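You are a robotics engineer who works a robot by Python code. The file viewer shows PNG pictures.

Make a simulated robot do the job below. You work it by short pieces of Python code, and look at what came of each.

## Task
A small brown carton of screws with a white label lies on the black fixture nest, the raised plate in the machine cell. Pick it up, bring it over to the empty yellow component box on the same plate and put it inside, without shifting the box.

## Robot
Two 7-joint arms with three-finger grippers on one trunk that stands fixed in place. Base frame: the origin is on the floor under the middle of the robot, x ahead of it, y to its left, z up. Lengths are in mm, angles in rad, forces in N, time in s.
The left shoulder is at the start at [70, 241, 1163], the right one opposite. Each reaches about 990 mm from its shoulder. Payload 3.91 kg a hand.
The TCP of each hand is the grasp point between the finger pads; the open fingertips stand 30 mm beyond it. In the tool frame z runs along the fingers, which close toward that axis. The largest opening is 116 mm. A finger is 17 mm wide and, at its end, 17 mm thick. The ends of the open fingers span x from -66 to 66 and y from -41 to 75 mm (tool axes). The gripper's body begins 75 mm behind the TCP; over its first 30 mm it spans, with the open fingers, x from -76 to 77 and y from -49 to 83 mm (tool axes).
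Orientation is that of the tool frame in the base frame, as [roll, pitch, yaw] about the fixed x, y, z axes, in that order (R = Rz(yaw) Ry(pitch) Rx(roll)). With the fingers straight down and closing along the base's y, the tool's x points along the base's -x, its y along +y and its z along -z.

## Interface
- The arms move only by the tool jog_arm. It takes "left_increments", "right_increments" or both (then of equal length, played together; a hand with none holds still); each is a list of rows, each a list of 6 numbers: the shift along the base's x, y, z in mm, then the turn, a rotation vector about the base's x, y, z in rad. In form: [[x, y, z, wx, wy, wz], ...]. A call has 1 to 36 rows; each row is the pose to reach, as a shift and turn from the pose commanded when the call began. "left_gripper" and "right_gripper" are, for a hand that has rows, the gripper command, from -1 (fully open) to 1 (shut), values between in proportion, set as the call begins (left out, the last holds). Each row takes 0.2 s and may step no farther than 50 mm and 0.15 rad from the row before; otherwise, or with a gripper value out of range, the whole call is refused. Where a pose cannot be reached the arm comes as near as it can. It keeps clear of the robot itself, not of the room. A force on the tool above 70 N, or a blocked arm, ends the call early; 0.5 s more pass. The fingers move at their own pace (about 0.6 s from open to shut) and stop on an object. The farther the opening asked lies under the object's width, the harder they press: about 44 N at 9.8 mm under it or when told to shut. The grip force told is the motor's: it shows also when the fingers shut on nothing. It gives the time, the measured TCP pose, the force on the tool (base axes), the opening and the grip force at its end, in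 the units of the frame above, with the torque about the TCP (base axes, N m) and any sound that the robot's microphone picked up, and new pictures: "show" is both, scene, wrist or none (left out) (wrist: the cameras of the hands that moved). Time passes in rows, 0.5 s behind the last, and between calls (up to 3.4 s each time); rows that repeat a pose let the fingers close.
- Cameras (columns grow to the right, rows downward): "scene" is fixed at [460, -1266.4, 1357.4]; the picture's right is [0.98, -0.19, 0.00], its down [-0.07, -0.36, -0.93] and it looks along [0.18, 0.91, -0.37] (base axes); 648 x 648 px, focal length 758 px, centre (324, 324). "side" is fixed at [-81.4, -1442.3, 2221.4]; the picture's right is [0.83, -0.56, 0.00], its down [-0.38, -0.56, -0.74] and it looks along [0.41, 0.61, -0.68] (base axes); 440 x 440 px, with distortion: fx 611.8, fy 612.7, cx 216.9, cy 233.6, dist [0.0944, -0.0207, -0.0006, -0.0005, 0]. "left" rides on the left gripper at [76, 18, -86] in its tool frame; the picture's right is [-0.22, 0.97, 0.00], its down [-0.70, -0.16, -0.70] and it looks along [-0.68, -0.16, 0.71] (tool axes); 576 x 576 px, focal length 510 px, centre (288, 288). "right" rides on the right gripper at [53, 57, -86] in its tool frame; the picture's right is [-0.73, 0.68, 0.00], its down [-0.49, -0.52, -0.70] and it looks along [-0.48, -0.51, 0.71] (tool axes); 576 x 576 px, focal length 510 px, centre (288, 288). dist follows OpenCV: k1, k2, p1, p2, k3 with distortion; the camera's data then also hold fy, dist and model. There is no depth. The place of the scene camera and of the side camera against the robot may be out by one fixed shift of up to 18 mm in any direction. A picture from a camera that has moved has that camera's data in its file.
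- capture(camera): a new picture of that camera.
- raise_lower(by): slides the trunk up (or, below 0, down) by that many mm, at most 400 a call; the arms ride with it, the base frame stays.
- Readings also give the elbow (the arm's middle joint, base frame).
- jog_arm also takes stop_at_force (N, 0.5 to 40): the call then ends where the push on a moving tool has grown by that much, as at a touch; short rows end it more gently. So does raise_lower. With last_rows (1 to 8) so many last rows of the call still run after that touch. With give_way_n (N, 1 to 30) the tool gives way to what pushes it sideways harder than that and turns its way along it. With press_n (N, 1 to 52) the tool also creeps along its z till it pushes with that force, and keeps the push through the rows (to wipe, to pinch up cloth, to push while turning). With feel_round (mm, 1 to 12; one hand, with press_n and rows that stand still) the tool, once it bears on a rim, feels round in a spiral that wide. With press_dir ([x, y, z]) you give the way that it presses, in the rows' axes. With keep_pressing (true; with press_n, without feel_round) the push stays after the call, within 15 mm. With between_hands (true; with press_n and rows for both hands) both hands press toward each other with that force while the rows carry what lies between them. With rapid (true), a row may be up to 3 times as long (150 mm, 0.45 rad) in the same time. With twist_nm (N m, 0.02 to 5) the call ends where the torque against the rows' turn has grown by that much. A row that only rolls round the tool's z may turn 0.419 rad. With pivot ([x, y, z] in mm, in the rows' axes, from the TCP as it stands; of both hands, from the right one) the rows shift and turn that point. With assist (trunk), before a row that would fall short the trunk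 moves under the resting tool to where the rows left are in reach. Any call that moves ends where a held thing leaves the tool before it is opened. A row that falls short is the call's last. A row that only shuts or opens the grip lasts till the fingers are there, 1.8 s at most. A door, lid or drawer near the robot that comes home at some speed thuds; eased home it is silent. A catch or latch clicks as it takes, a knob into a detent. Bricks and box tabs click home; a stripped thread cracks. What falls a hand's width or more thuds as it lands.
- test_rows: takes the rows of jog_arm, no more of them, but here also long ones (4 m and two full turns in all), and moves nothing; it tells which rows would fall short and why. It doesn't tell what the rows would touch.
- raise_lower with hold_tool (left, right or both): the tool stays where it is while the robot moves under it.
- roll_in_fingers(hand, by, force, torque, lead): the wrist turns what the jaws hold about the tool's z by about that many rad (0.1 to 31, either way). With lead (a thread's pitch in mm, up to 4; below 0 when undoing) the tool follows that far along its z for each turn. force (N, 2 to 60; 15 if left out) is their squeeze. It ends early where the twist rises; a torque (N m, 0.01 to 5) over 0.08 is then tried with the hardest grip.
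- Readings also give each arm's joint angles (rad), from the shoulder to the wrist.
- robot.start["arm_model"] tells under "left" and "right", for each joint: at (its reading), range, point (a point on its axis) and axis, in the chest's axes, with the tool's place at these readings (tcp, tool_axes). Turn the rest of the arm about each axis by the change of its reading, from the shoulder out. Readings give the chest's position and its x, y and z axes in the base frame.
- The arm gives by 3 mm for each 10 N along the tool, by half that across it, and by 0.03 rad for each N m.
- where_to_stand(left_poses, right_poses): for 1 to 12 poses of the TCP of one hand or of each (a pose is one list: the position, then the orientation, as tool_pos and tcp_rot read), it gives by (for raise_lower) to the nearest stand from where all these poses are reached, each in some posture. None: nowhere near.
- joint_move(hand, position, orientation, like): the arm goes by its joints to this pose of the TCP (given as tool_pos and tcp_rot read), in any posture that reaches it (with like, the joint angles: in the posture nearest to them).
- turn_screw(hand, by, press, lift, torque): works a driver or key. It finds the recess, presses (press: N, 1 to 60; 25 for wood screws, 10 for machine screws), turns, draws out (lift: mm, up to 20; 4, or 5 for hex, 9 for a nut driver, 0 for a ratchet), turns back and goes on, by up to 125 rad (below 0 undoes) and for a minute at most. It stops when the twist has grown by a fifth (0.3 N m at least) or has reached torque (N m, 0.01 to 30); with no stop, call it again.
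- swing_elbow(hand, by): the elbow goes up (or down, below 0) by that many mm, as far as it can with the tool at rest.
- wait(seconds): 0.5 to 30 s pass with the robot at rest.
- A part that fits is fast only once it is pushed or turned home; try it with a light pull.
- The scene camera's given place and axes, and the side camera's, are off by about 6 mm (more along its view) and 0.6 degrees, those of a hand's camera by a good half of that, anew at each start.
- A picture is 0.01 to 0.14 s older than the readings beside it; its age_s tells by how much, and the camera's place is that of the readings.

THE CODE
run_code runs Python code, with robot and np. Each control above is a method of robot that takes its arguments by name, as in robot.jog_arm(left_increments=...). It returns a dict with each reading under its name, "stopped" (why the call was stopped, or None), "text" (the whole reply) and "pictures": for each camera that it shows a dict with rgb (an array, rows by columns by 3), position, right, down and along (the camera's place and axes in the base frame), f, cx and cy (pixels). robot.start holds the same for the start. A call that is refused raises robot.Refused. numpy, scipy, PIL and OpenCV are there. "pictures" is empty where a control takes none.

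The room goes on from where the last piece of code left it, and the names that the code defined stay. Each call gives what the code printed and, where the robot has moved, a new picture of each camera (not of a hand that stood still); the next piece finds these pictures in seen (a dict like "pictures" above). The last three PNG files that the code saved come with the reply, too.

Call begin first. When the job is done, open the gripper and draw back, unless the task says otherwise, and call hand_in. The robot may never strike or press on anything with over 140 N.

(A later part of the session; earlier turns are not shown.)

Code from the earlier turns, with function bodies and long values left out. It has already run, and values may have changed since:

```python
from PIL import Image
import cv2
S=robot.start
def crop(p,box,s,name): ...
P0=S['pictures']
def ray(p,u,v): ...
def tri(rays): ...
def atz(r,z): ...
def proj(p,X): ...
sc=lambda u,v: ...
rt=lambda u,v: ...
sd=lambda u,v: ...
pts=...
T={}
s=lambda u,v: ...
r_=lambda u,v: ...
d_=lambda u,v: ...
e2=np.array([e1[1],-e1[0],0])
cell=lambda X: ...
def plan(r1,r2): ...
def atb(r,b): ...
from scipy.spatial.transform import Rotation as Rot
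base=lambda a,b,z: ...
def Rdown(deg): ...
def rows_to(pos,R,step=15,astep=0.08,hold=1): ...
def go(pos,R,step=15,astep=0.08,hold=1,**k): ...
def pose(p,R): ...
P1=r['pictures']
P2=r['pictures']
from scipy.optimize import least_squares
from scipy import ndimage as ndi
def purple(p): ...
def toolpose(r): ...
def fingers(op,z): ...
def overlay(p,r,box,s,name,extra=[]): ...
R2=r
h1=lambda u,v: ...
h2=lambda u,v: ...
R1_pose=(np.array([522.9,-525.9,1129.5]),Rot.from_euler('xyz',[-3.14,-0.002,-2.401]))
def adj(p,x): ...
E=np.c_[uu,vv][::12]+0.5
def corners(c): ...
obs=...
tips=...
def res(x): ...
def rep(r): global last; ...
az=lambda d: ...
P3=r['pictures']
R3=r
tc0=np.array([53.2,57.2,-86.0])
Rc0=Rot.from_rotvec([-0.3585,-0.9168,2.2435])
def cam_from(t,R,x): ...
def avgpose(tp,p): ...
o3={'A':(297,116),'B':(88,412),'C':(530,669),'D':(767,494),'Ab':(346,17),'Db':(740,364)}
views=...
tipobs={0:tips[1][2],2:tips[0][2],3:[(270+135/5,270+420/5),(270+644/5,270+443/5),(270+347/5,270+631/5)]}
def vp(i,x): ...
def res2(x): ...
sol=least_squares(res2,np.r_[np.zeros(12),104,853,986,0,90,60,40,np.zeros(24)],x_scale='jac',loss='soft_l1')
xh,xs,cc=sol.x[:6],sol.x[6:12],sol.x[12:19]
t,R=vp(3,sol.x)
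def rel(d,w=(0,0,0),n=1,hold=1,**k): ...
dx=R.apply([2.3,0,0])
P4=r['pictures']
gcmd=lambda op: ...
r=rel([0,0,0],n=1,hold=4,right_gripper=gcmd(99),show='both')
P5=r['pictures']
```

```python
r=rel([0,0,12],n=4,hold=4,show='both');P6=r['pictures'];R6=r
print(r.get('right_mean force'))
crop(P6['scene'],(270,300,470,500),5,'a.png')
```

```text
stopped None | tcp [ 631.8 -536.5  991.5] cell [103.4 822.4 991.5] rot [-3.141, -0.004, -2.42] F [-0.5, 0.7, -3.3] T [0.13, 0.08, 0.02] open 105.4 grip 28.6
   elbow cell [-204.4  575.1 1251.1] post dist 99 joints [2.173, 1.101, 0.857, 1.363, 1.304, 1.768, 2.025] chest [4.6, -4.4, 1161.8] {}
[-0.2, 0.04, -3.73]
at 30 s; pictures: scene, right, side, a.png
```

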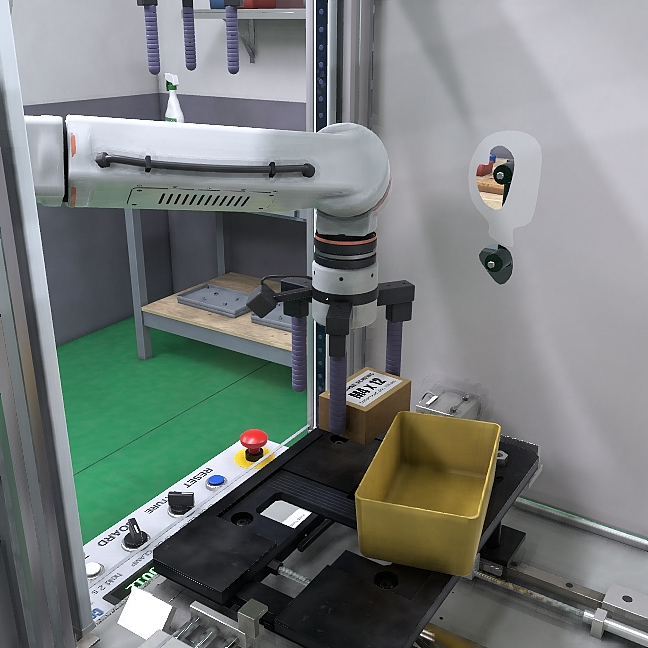

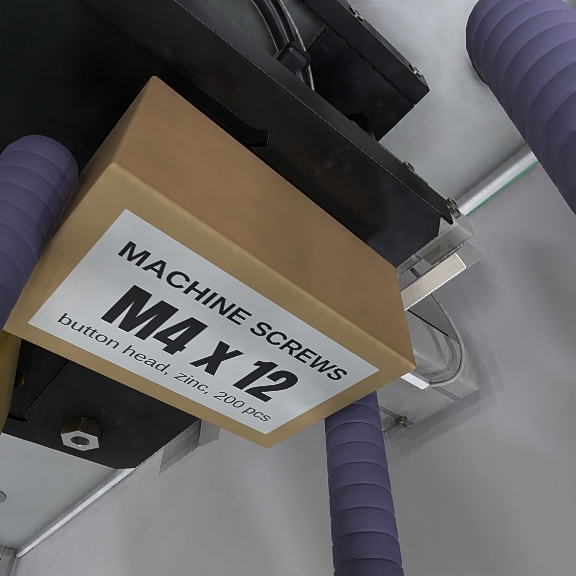

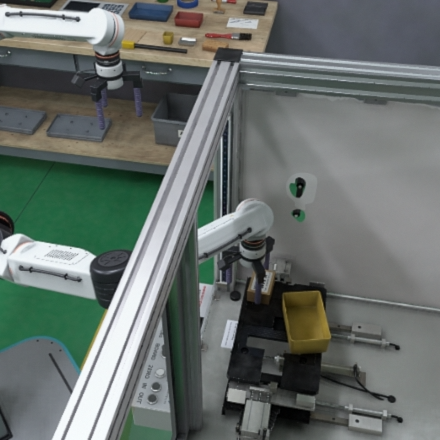

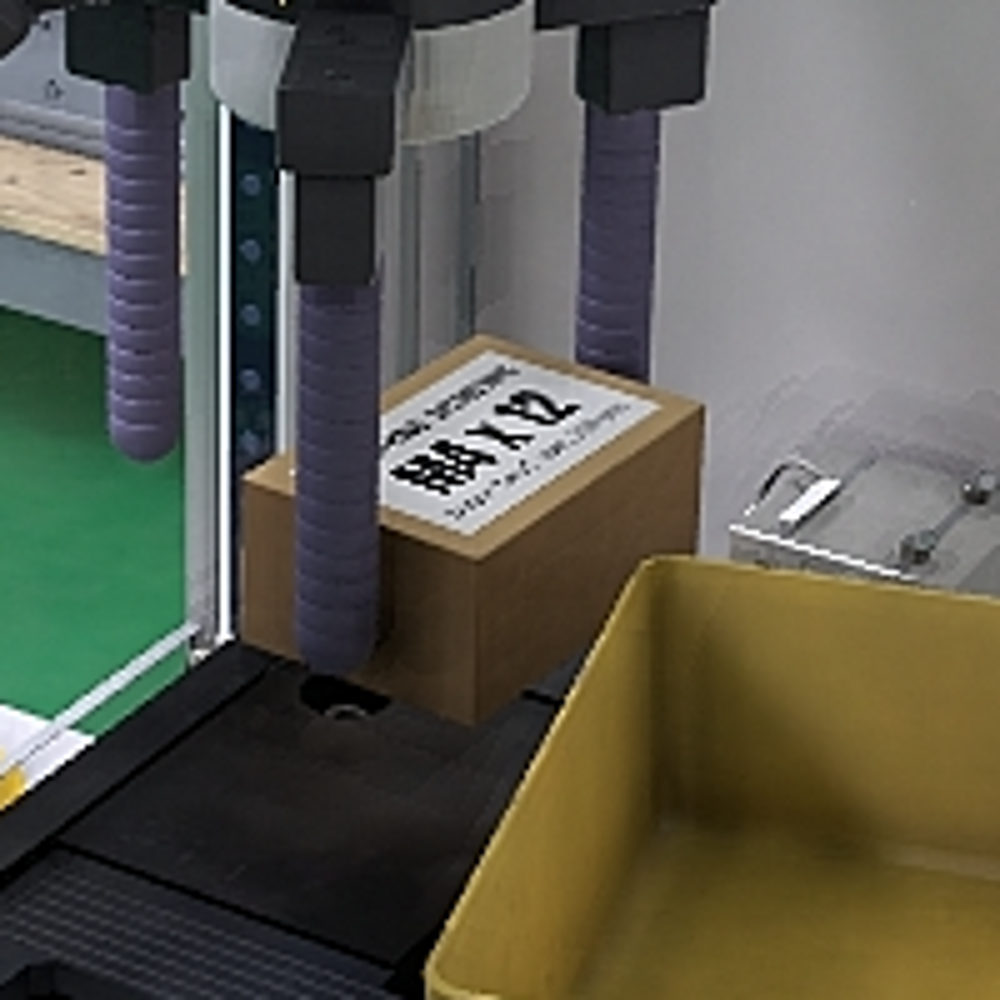

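```python
r=rel([0,0,78],n=10,hold=1)
SC=adj(P0['scene'],xs);H0=cam_from(*vp(0,sol.x),xh)
for k,(a,b,c) in list(pts.items())[5:]:
    X,e=tri([ray(SC,300+a[0]/4,350+a[1]/4),ray(H0,170+b[0]/3,110+b[1]/3)]);T[k]=X;print(k,X,e)
BC=np.mean([T[k] for k in ('nl','nr','fr','fl')],0);d=T['fr']+T['fl']-T['nr']-T['nl'];baz=np.degrees(np.arctan2(d[1],d[0]));print(BC,baz)
GB=np.r_[BC[:2],0]+32*az(baz+90);print(GB,cell(GB))
r=go(base(70,910,1070),Rdown(142),step=8,astep=0.04,stop_at_force=10,show='both');P7=r['pictures'];R7=r
```

```text
stopped None | tcp [ 631.4 -537.1 1069.6] cell [ 102.7  822.6 1069.6] rot [-3.141, -0.004, -2.42] F [-0.4, 0.5, -3.0] T [0.11, 0.07, -0.04] open 105.4 grip 29.0
   elbow cell [-199.2  566.1 1281.3] post dist 107 joints [2.3, 1.052, 0.833, 1.302, 1.281, 1.934, 1.916] chest [4.9, -2.2, 1162.0] {}
nl [ 588.  -764.3 1002.4] [0.1, 0.1]
nr [ 671.7 -814.6 1004.4] [0.1, 0.1]
fr [ 751.6 -678.5 1004. ] [0.2, 0.2]
fl [ 667.5 -627.9 1001.7] [0.9, 0.9]
[ 669.7 -721.4 1003.1] 59.68337229778843
[ 642.  -705.2    0. ] [ -3.1 953.7   0. ]
stopped None | tcp [ 666.6 -621.6 1070.8] cell [  71.5  908.6 1070.8] rot [-3.136, 0.003, -2.238] F [0.1, 0.1, -4.1] T [0.08, 0.1, 0.0] open 105.4 grip 28.9
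   elbow cell [-146.5  575.5 1280. ] post dist 114 joints [2.166, 0.934, 0.817, 0.894, 1.367, 1.929, 1.445] chest [5.1, -2.2, 1162.0] {}
at 39 s; pictures: scene, right, side
```

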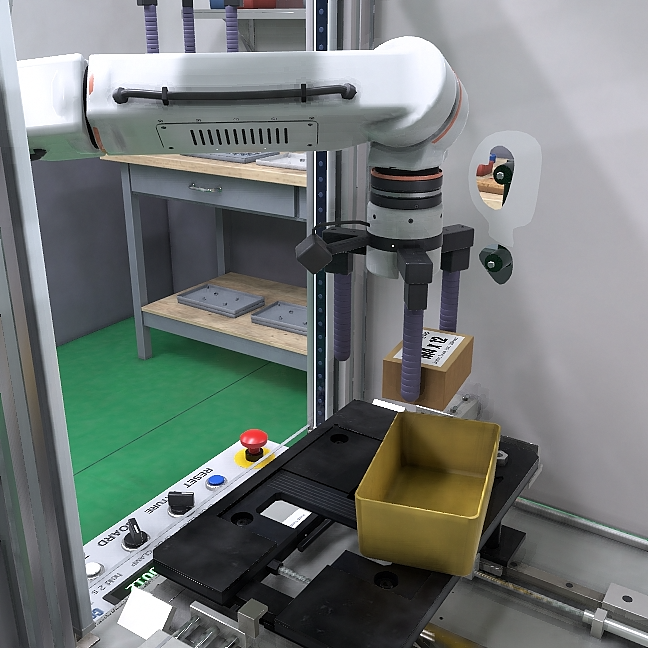

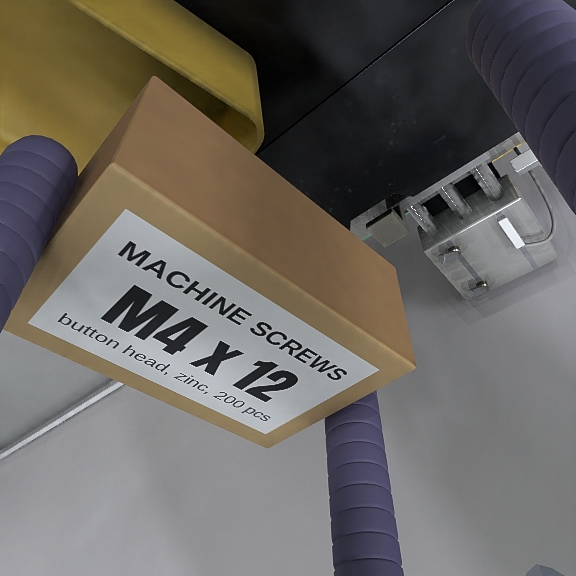

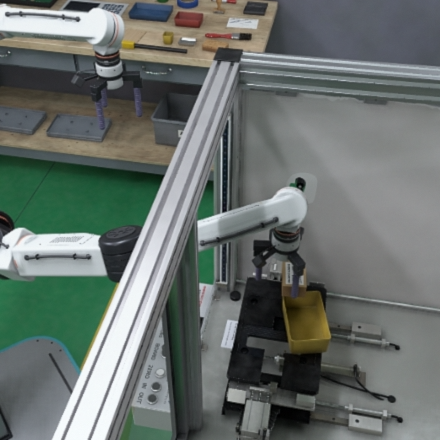

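```python
r=go(GB+[0,0,1060],Rdown(baz+90),step=6,astep=0.03,hold=2,stop_at_force=8,show='both');P8=r['pictures'];R8=r
def carton_pts(t,R,zs):
    out=[]
    for z in zs:
        for x in (-44.6,44.6):
            for y in (-0.5,-60.3):
                X=t+R.apply([x,y,34]);out.append(np.r_[X[:2],z])
        for f in fingers(105.4,20): X=t+R.apply(f);out.append(np.r_[X[:2],z])
    return out
t,R=avgpose(toolpose(r),P8['right'])
overlay(adj(P8['scene'],xs),r,np.array([320,330,540,600]),4,'a.png',carton_pts(t,R,[1003]))
overlay(cam_from(t,R,xh),r,np.array([0,0,576,576]),1,'dummy.png') if False else None
H8=cam_from(t,R,xh);H8['rgb']=P8['right']['rgb']
overlay(H8,r,np.array([0,0,576,576]),2,'b.png',[T['fl']*s_+T['nl']*(1-s_) for s_ in np.linspace(0,1,15)]+[T['fl']*s_+T['fr']*(1-s_) for s_ in np.linspace(0,1,10)]+[T['nr']*s_+T['fr']*(1-s_) for s_ in np.linspace(0,1,15)])
print({k:R.inv().apply(T[k]-t) for k in ('nl','nr','fr','fl')})
```

```text
stopped None | tcp [ 642.2 -706.2 1059.9] cell [  -3.6  954.5 1059.9] rot [3.139, 0.003, -2.096] F [-0.7, 0.7, -2.5] T [0.07, 0.09, -0.01] open 105.4 grip 29.4
   elbow cell [-132.9  581.1 1259.5] post dist 101 joints [2.077, 0.918, 0.785, 0.616, 1.401, 1.963, 1.042] chest [4.9, -2.5, 1162.0] {}
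{'nl': array([78.2, 18.1, 57.7]), 'nr': array([ 79.7, -79.5,  55.3]), 'fr': array([-78.1, -80.4,  56.4]), 'fl': array([-79.7,  17.8,  59. ])}
at 45 s; pictures: scene, right, side, a.png, b.png
```

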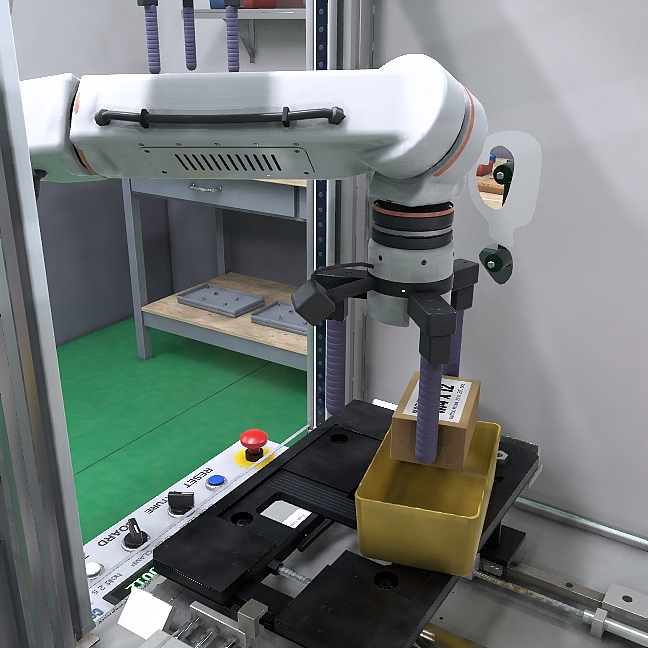

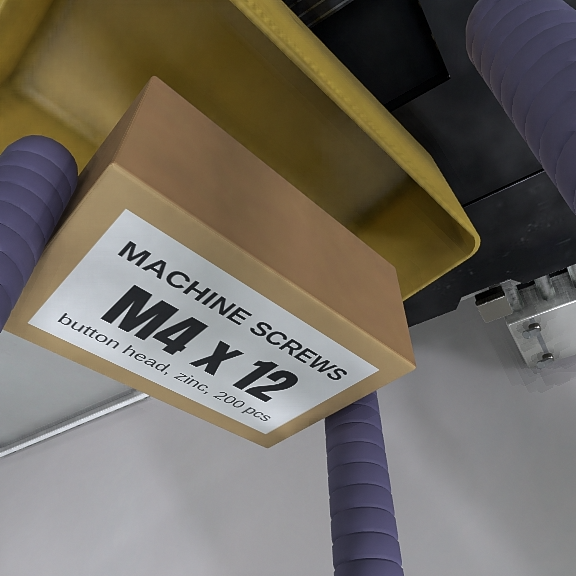

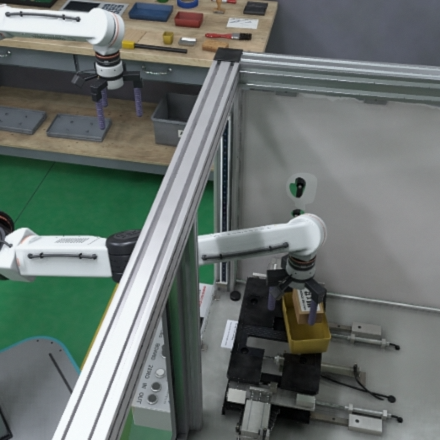

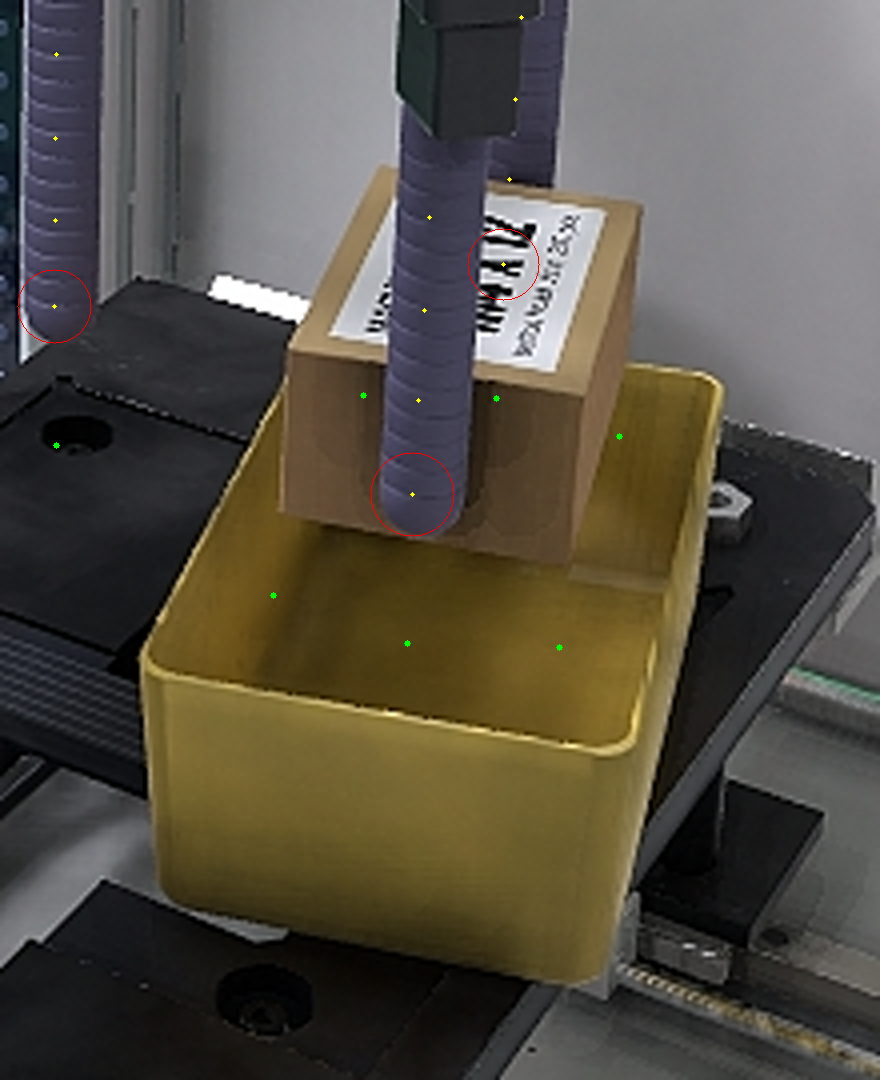

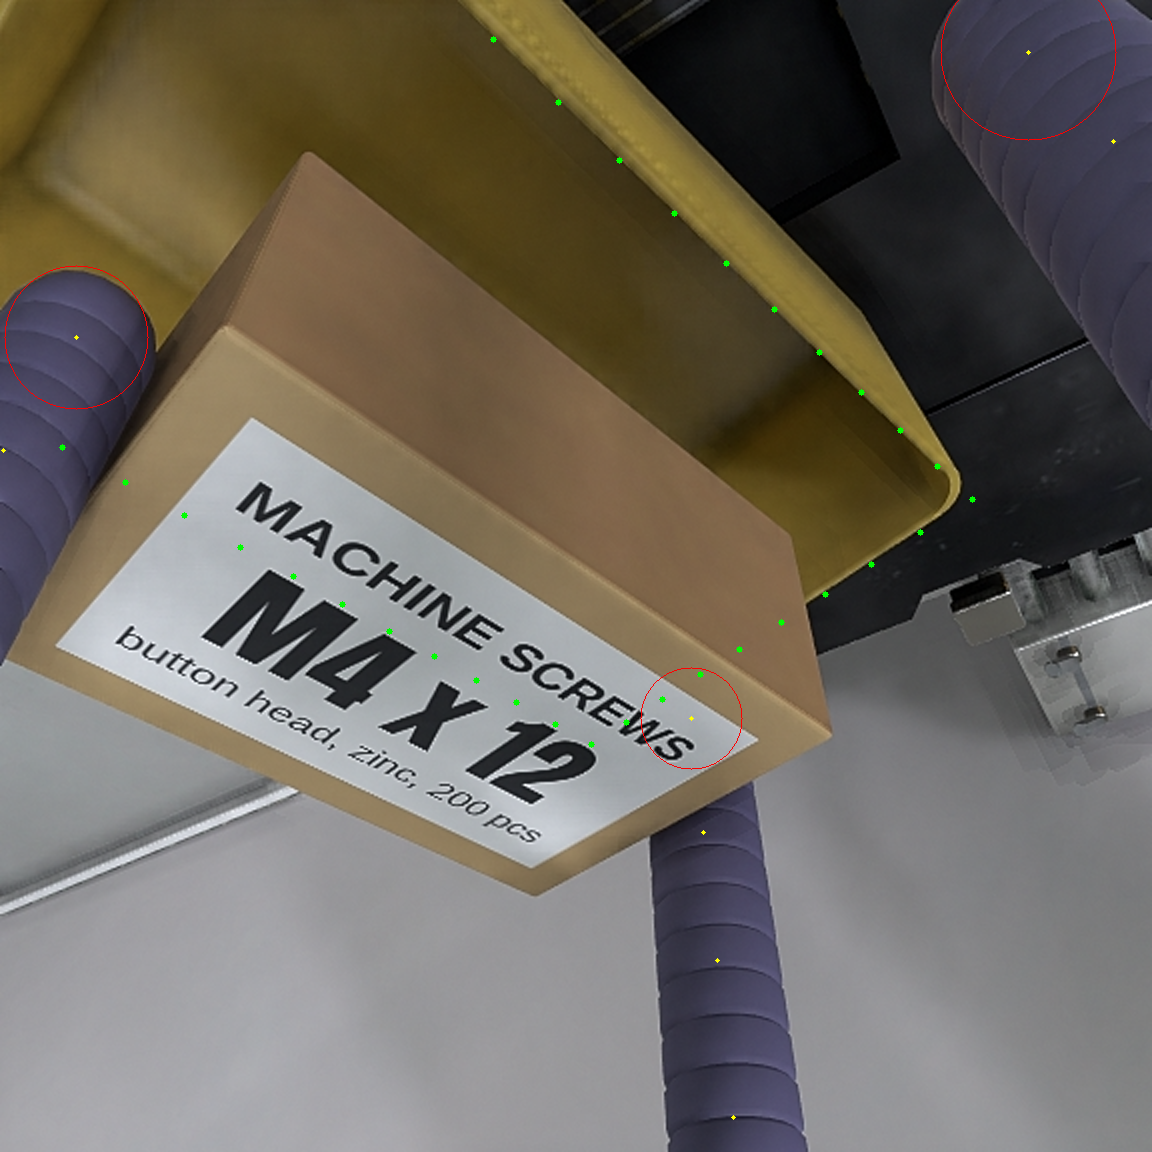

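```python
r=rel([0,0,-67],n=20,hold=3,stop_at_force=3,show='both');P9=r['pictures'];print(r.get('right_mean force'))
crop(P9['scene'],(320,330,540,600),4,'a.png')
```

```text
stopped None | tcp [ 642.6 -707.9  993. ] cell [ -4.5 956.1 993. ] rot [3.139, 0.003, -2.096] F [-0.6, 1.0, -3.8] T [0.02, 0.12, 0.0] open 105.4 grip 28.5
   elbow cell [-149.8  586.1 1235.9] post dist 87 joints [1.988, 0.981, 0.836, 0.707, 1.44, 1.819, 1.152] chest [5.0, -2.5, 1162.0] {}
[0.48, 0.01, -3.73]
at 52 s; pictures: scene, right, side, a.png
```

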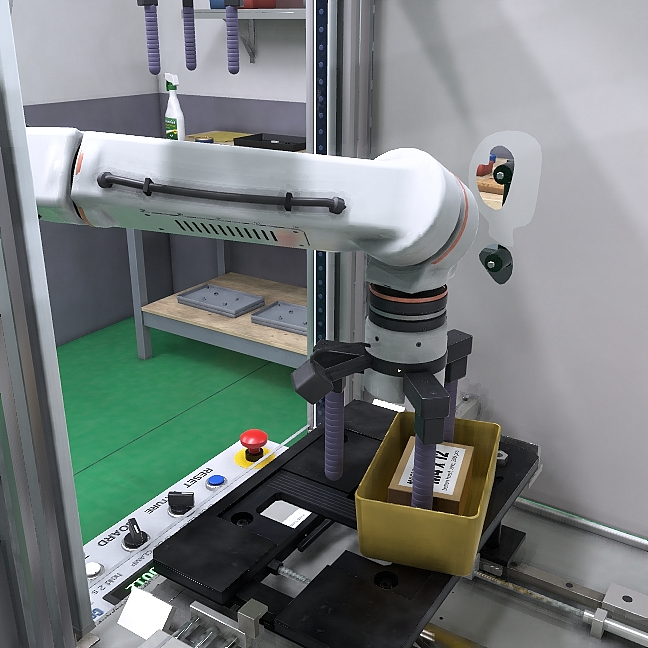

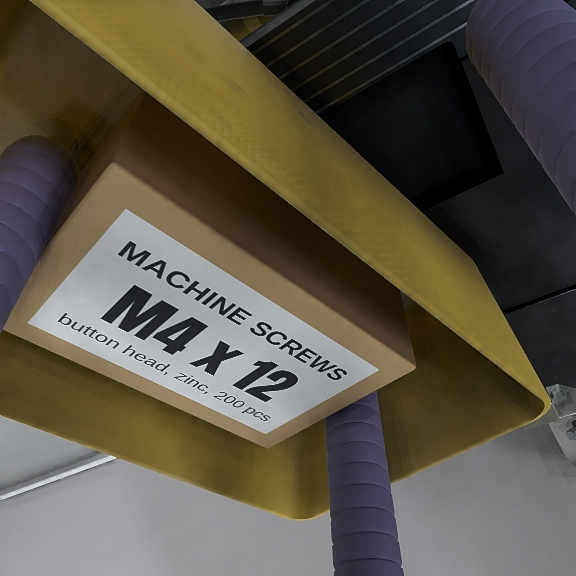

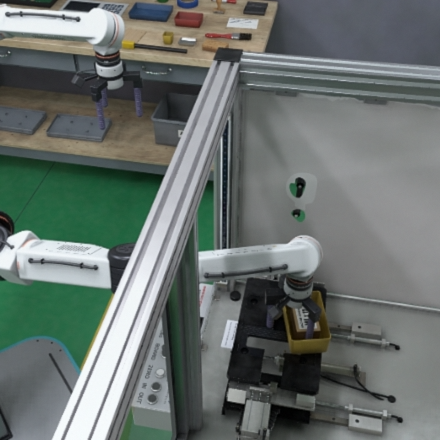

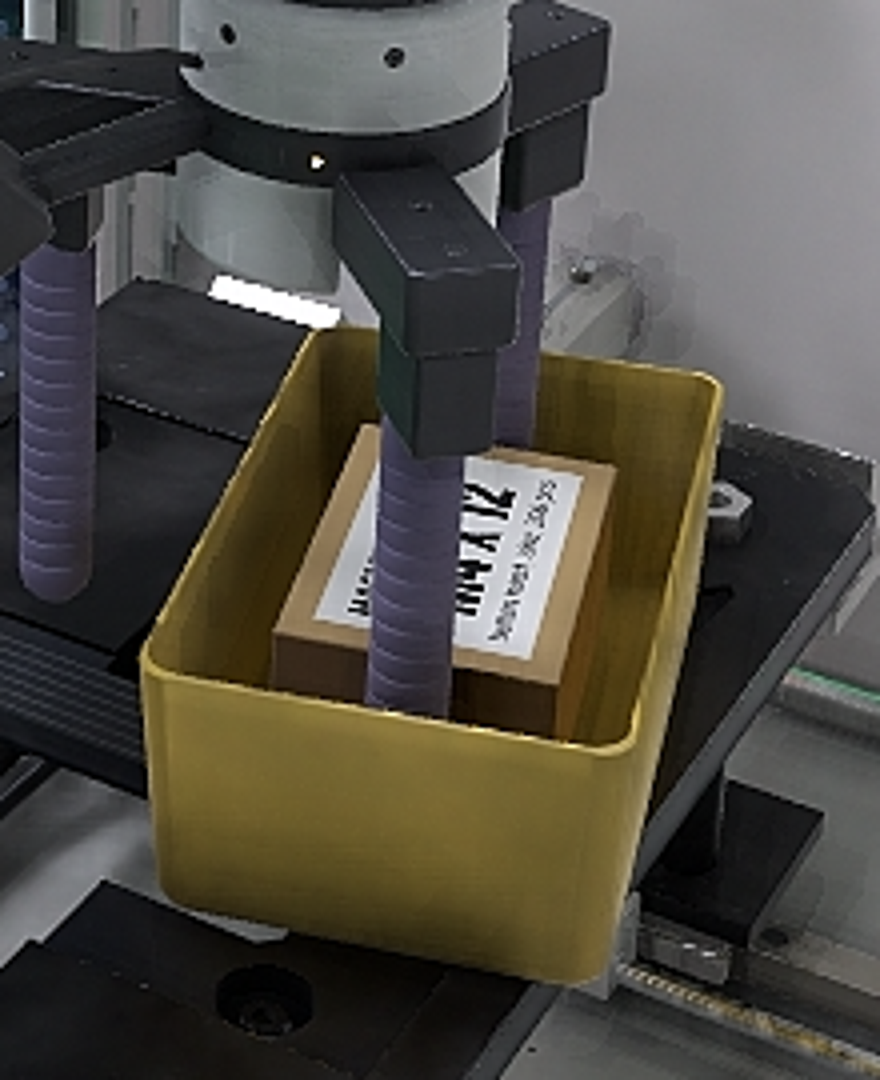

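```python
r=rel([0,0,-14],n=20,hold=0,stop_at_force=2.5)
r=robot.wait(seconds=1.0);rep(r);print(r['text'])
```

```text
stopped stopped in row 16 (right hand): the force on the tool changed by as much as was asked; the commanded pose now lies on the row's line, as far along as the tool got | tcp [ 644.2 -706.7  986.1] cell [ -2.5 956.2 986.1] rot [-3.133, -0.009, -2.101] F [0.1, -0.4, -0.4] T [-0.14, 0.0, 0.01] open 105.4 grip 29.3
   elbow cell [-152.2  587.2 1232.6] post dist 86 joints [1.981, 0.986, 0.84, 0.724, 1.436, 1.789, 1.182] chest [4.5, -2.1, 1162.0] {}
stopped None | tcp [ 644.2 -706.8  986.1] cell [ -2.6 956.3 986.1] rot [-3.133, -0.007, -2.099] F [-0.2, 0.4, -0.6] T [-0.14, -0.03, -0.01] open 105.4 grip 29.2
   elbow cell [-150.4  585.8 1232.4] post dist 87 joints [1.981, 0.986, 0.84, 0.724, 1.436, 1.789, 1.182] chest [4.6, -2.1, 1162.0] {}
time: 59.2
left_tool_pos: [513.4, -38.2, 1317.1]
left_tcp_rot: [3.14, -0.001, -3.141]
left_ft_force: [0.1, 0.0, 0.1]
left_mean force: [-0.09, 0.17, -0.03]
left_wrist_torque: [-0.01, 0.0, 0.01]
left_opening: 115.9
left_grasp_force: 0.0
left_joint angles: [2.787, 0.026, 0.805, 1.311, 0.361, -1.944, 1.393]
left_elbow: [220.5, 226.5, 1502.9]
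right_tool_pos: [644.2, -706.8, 986.1]
right_tcp_rot: [-3.133, -0.007, -2.099]
right_ft_force: [-0.2, 0.4, -0.6]
right_mean force: [-0.2, 0.41, -0.74]
right_wrist_torque: [-0.14, -0.03, -0.01]
right_opening: 105.4
right_grasp_force: 29.2
right_joint angles: [1.981, 0.986, 0.84, 0.724, 1.436, 1.789, 1.182]
right_elbow: [284.9, -533.5, 1232.4]
trunk travel left (down, up): [-700.0, 140.0]
chest position: [4.6, -2.1, 1162.0]
chest axes: [[1.0, 0.0, -0.0039], [0.0, 1.0, 0.0025], [0.0039, -0.0025, 1.0]]
at 59 s; pictures: scene, right, side
```

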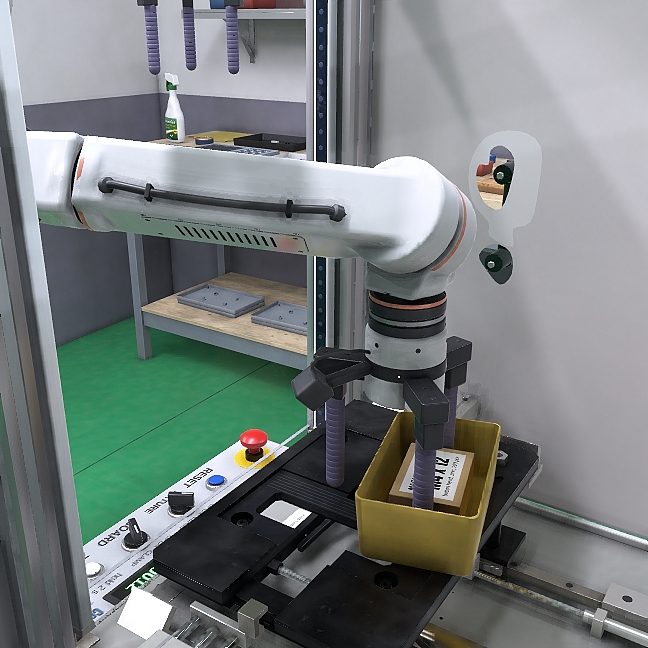

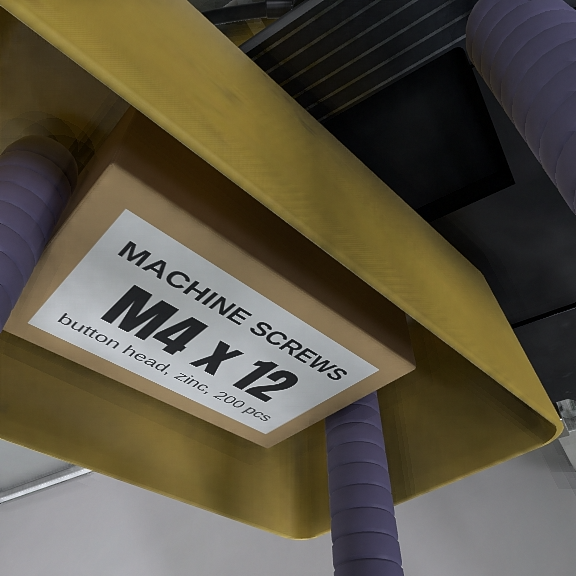

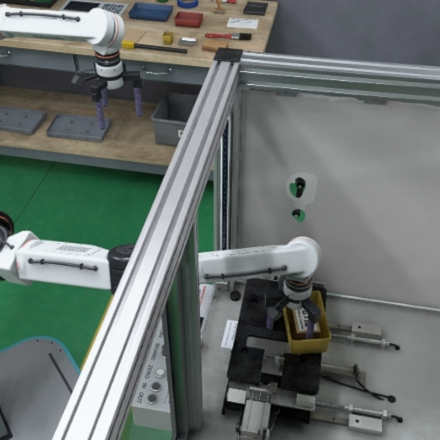

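```python
r=rel([0,0,-0.6],n=1,hold=3);print(r.get('right_mean force'))
r=rel([0,0,0],n=1,hold=4,right_gripper=-1,show='both');P10=r['pictures'];print(r.get('right_mean force'))
crop(P10['scene'],(320,330,540,600),4,'a.png')
```

```text
stopped None | tcp [ 643.8 -706.4  985.9] cell [ -2.6 955.8 985.9] rot [-3.133, -0.01, -2.096] F [0.8, -0.5, 2.1] T [-0.3, -0.11, 0.05] open 105.4 grip 29.0
   elbow cell [-150.4  585.8 1232.4] post dist 88 joints [1.981, 0.988, 0.838, 0.728, 1.436, 1.789, 1.182] chest [4.5, -1.7, 1162.0] {}
[0.83, -0.53, 1.13]
stopped None | tcp [ 643.7 -707.6  984.6] cell [ -3.5 956.6 984.6] rot [-3.138, 0.0, -2.095] F [-0.3, 0.4, -0.3] T [-0.01, 0.01, 0.01] open 115.8 grip 0.1
   elbow cell [-153.1  588.6 1230.2] post dist 85 joints [1.981, 0.99, 0.841, 0.726, 1.442, 1.792, 1.175] chest [4.5, -2.1, 1162.0] {}
[0.28, -0.03, 0.29]
at 64 s; pictures: scene, right, side, a.png
```

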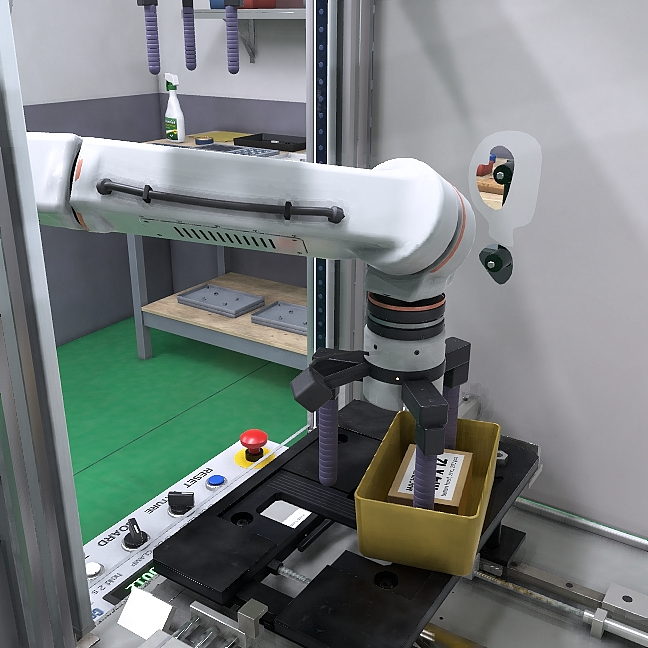

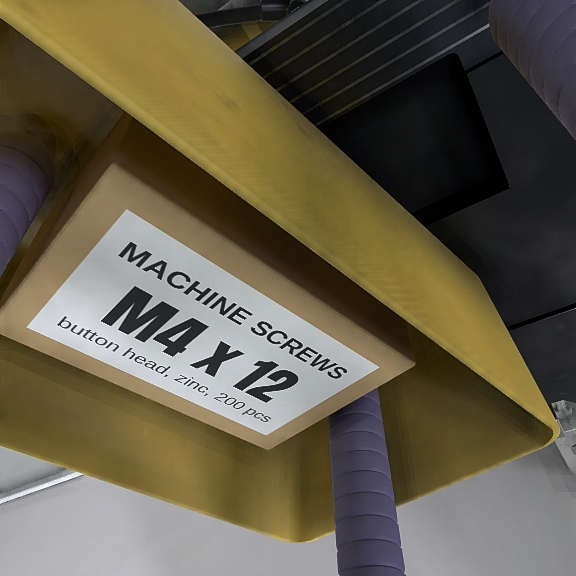

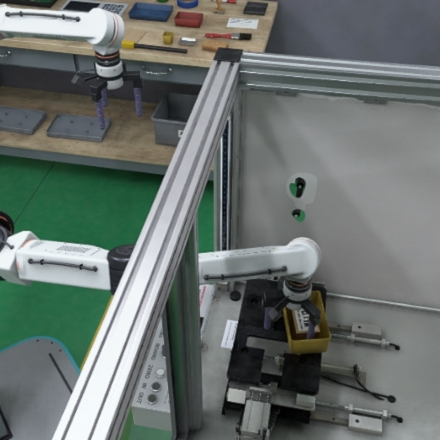

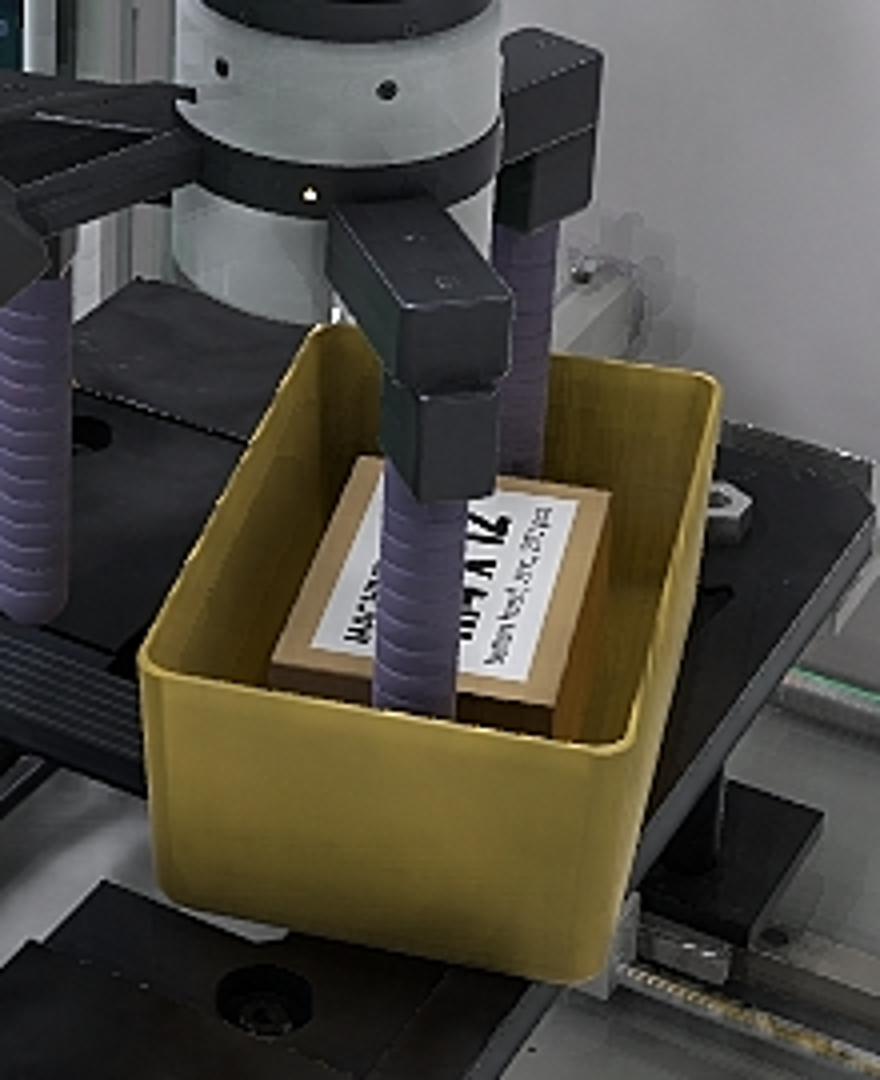

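```python
r=rel([0,0,82],n=18,hold=1,stop_at_force=4)
assert r['stopped'] is None
r=go(base(75,910,1080),Rdown(142),step=8,stop_at_force=10)
assert r['stopped'] is None
r=go(base(75,820,1110),Rdown(132),step=10,stop_at_force=10,show='both')
```

```text
stopped None | tcp [ 642.3 -706.9 1066.4] cell [  -4.   955.1 1066.4] rot [-3.14, -0.001, -2.095] F [0.2, -0.3, 0.4] T [0.02, -0.01, 0.0] open 115.8 grip 0.0
   elbow cell [-139.3  581.2 1264.8] post dist 96 joints [2.091, 0.92, 0.784, 0.623, 1.389, 1.969, 1.042] chest [4.6, -2.0, 1162.0] {}
stopped None | tcp [ 669.2 -617.9 1079.6] cell [  75.9  907.7 1079.6] rot [3.139, 0.0, -2.232] F [-0.4, 0.0, -0.5] T [0.0, 0.03, 0.03] open 115.8 grip 0.1
   elbow cell [-137.5  576.2 1282.1] post dist 121 joints [2.159, 0.906, 0.817, 0.853, 1.365, 1.962, 1.41] chest [5.3, -3.3, 1163.0] {}
stopped None | tcp [ 609.9 -556.6 1110.9] cell [  73.6  822.4 1110.9] rot [-3.141, -0.001, -2.41] F [0.6, 0.1, 0.0] T [0.01, 0.01, 0.0] open 115.8 grip 0.1
   elbow cell [-216.9  556.1 1290.2] post dist 99 joints [2.41, 1.082, 0.792, 1.3, 1.232, 2.04, 1.812] chest [4.9, -3.5, 1163.0] {}
at 77 s; pictures: scene, right, side
```

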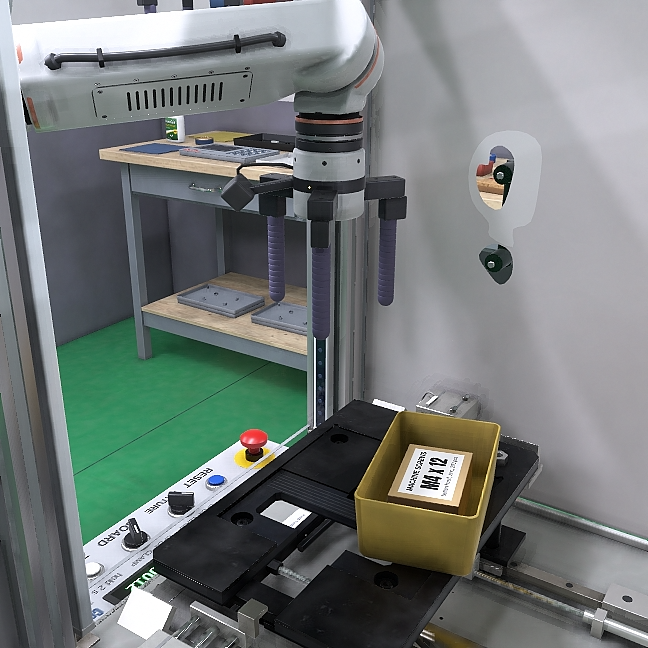

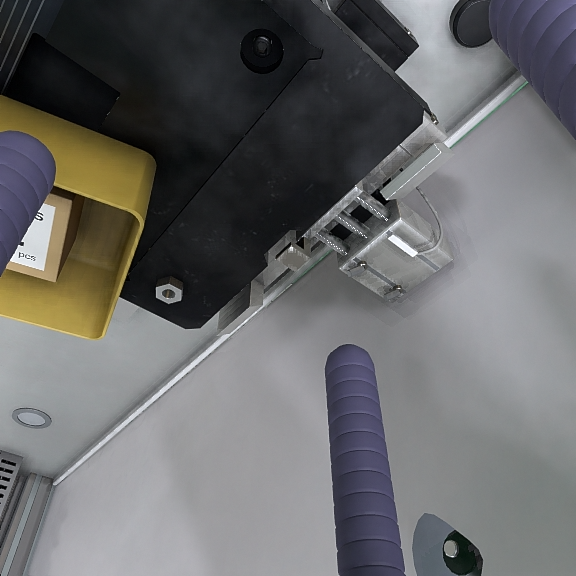

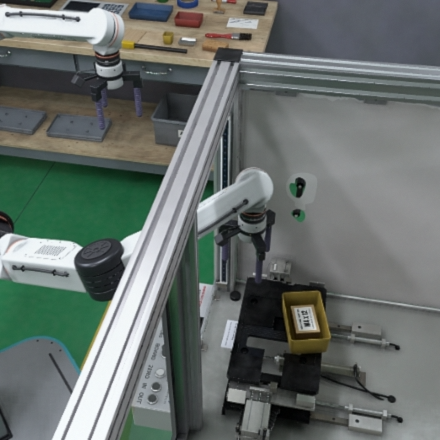

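```python
r=go(base(40,745,1140),Rdown(125),step=12,stop_at_force=12)
assert r['stopped'] is None
r=go(base(15,705,1200),Rdown(95),step=12,stop_at_force=12,show='both');PF=r['pictures']
def yel(p):
    h=cv2.cvtColor(cv2.GaussianBlur(np.asarray(p['rgb']).astype(np.uint8),(0,0),0.8),cv2.COLOR_RGB2HSV)
    m=(h[...,0]>19)&(h[...,0]<35)&(h[...,1]>100)&(h[...,2]>40);m[:400]=0;m[590:]=0;m[:,:340]=0;m[:,520:]=0
    m=ndi.binary_fill_holes(ndi.binary_closing(m,iterations=2));l,n=ndi.label(m);m=l==np.argmax(np.bincount(l.ravel())[1:])+1
    v,u=np.nonzero(m);return m.sum(),round(u.mean(),2),round(v.mean(),2),u.min(),u.max(),v.min(),v.max()
print(yel(P0['scene']),yel(PF['scene']))
a=np.asarray(P0['scene']['rgb'])[390:590,335:525];b=np.asarray(PF['scene']['rgb'])[390:590,335:525]
Image.fromarray(cv2.resize(np.hstack([a,b]).astype(np.uint8),None,fx=3,fy=3,interpolation=cv2.INTER_CUBIC)).save('a.png')
```

```text
stopped None | tcp [ 532.2 -522.4 1140.4] cell [  39.5  744.7 1140.4] rot [-3.142, 0.006, -2.531] F [-1.1, -0.5, 0.0] T [0.01, -0.02, -0.04] open 115.8 grip 0.0
   elbow cell [-284.2  534.3 1274.5] post dist 99 joints [2.674, 1.253, 0.733, 1.613, 1.068, 2.238, 1.988] chest [3.7, -2.6, 1162.4] {}
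stopped None | tcp [ 488.2 -508.  1199.4] cell [  16.7  704.4 1199.4] rot [3.139, -0.005, -3.052] F [1.0, 0.8, 0.3] T [0.03, -0.01, 0.05] open 115.8 grip 0.0
   elbow cell [-299.7  525.4 1281.1] post dist 109 joints [2.841, 1.269, 0.723, 1.67, 0.932, 2.505, 2.381] chest [3.4, -2.4, 1162.4] {}
(np.int64(18141), np.float64(427.06), np.float64(491.59), np.int64(354), np.int64(500), np.int64(410), np.int64(574)) (np.int64(18075), np.float64(426.61), np.float64(491.57), np.int64(354), np.int64(499), np.int64(411), np.int64(574))
at 85 s; pictures: scene, right, side, a.png
```

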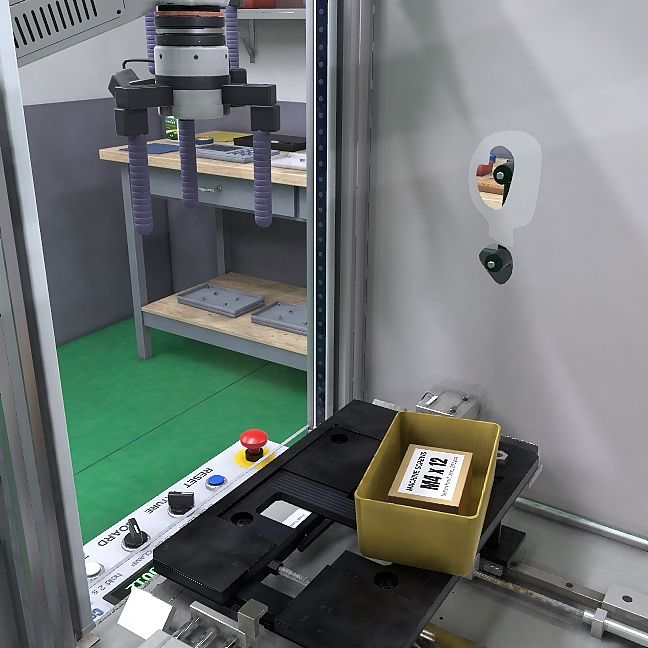

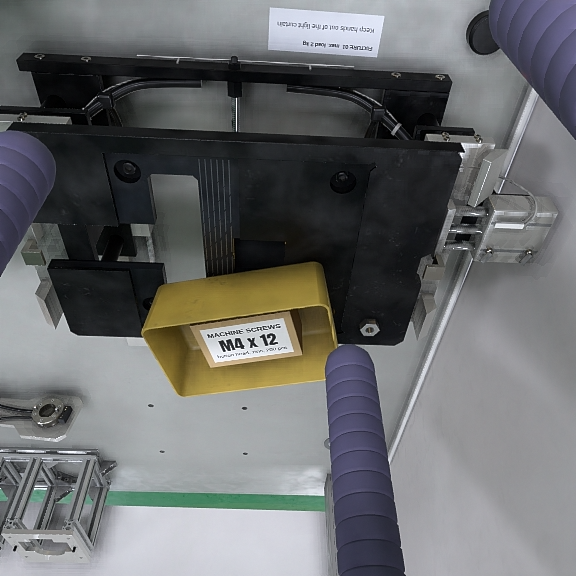

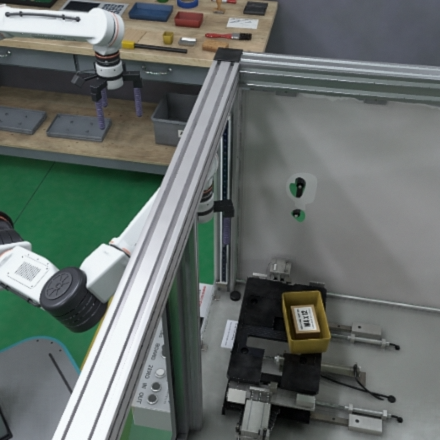

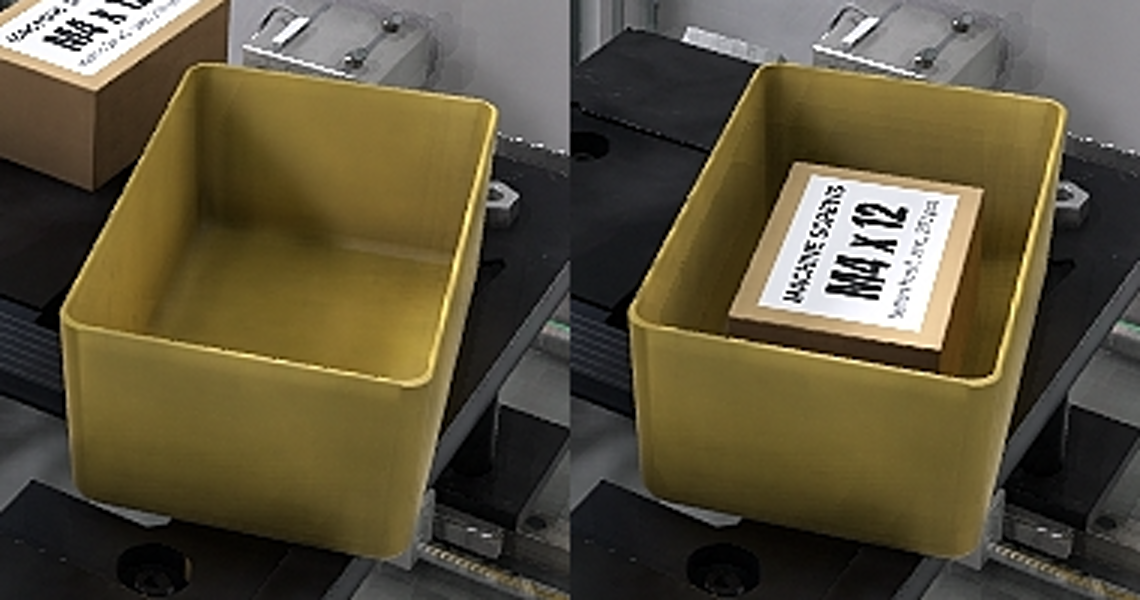

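Request:
hand_in()

```text
Handed in.
```

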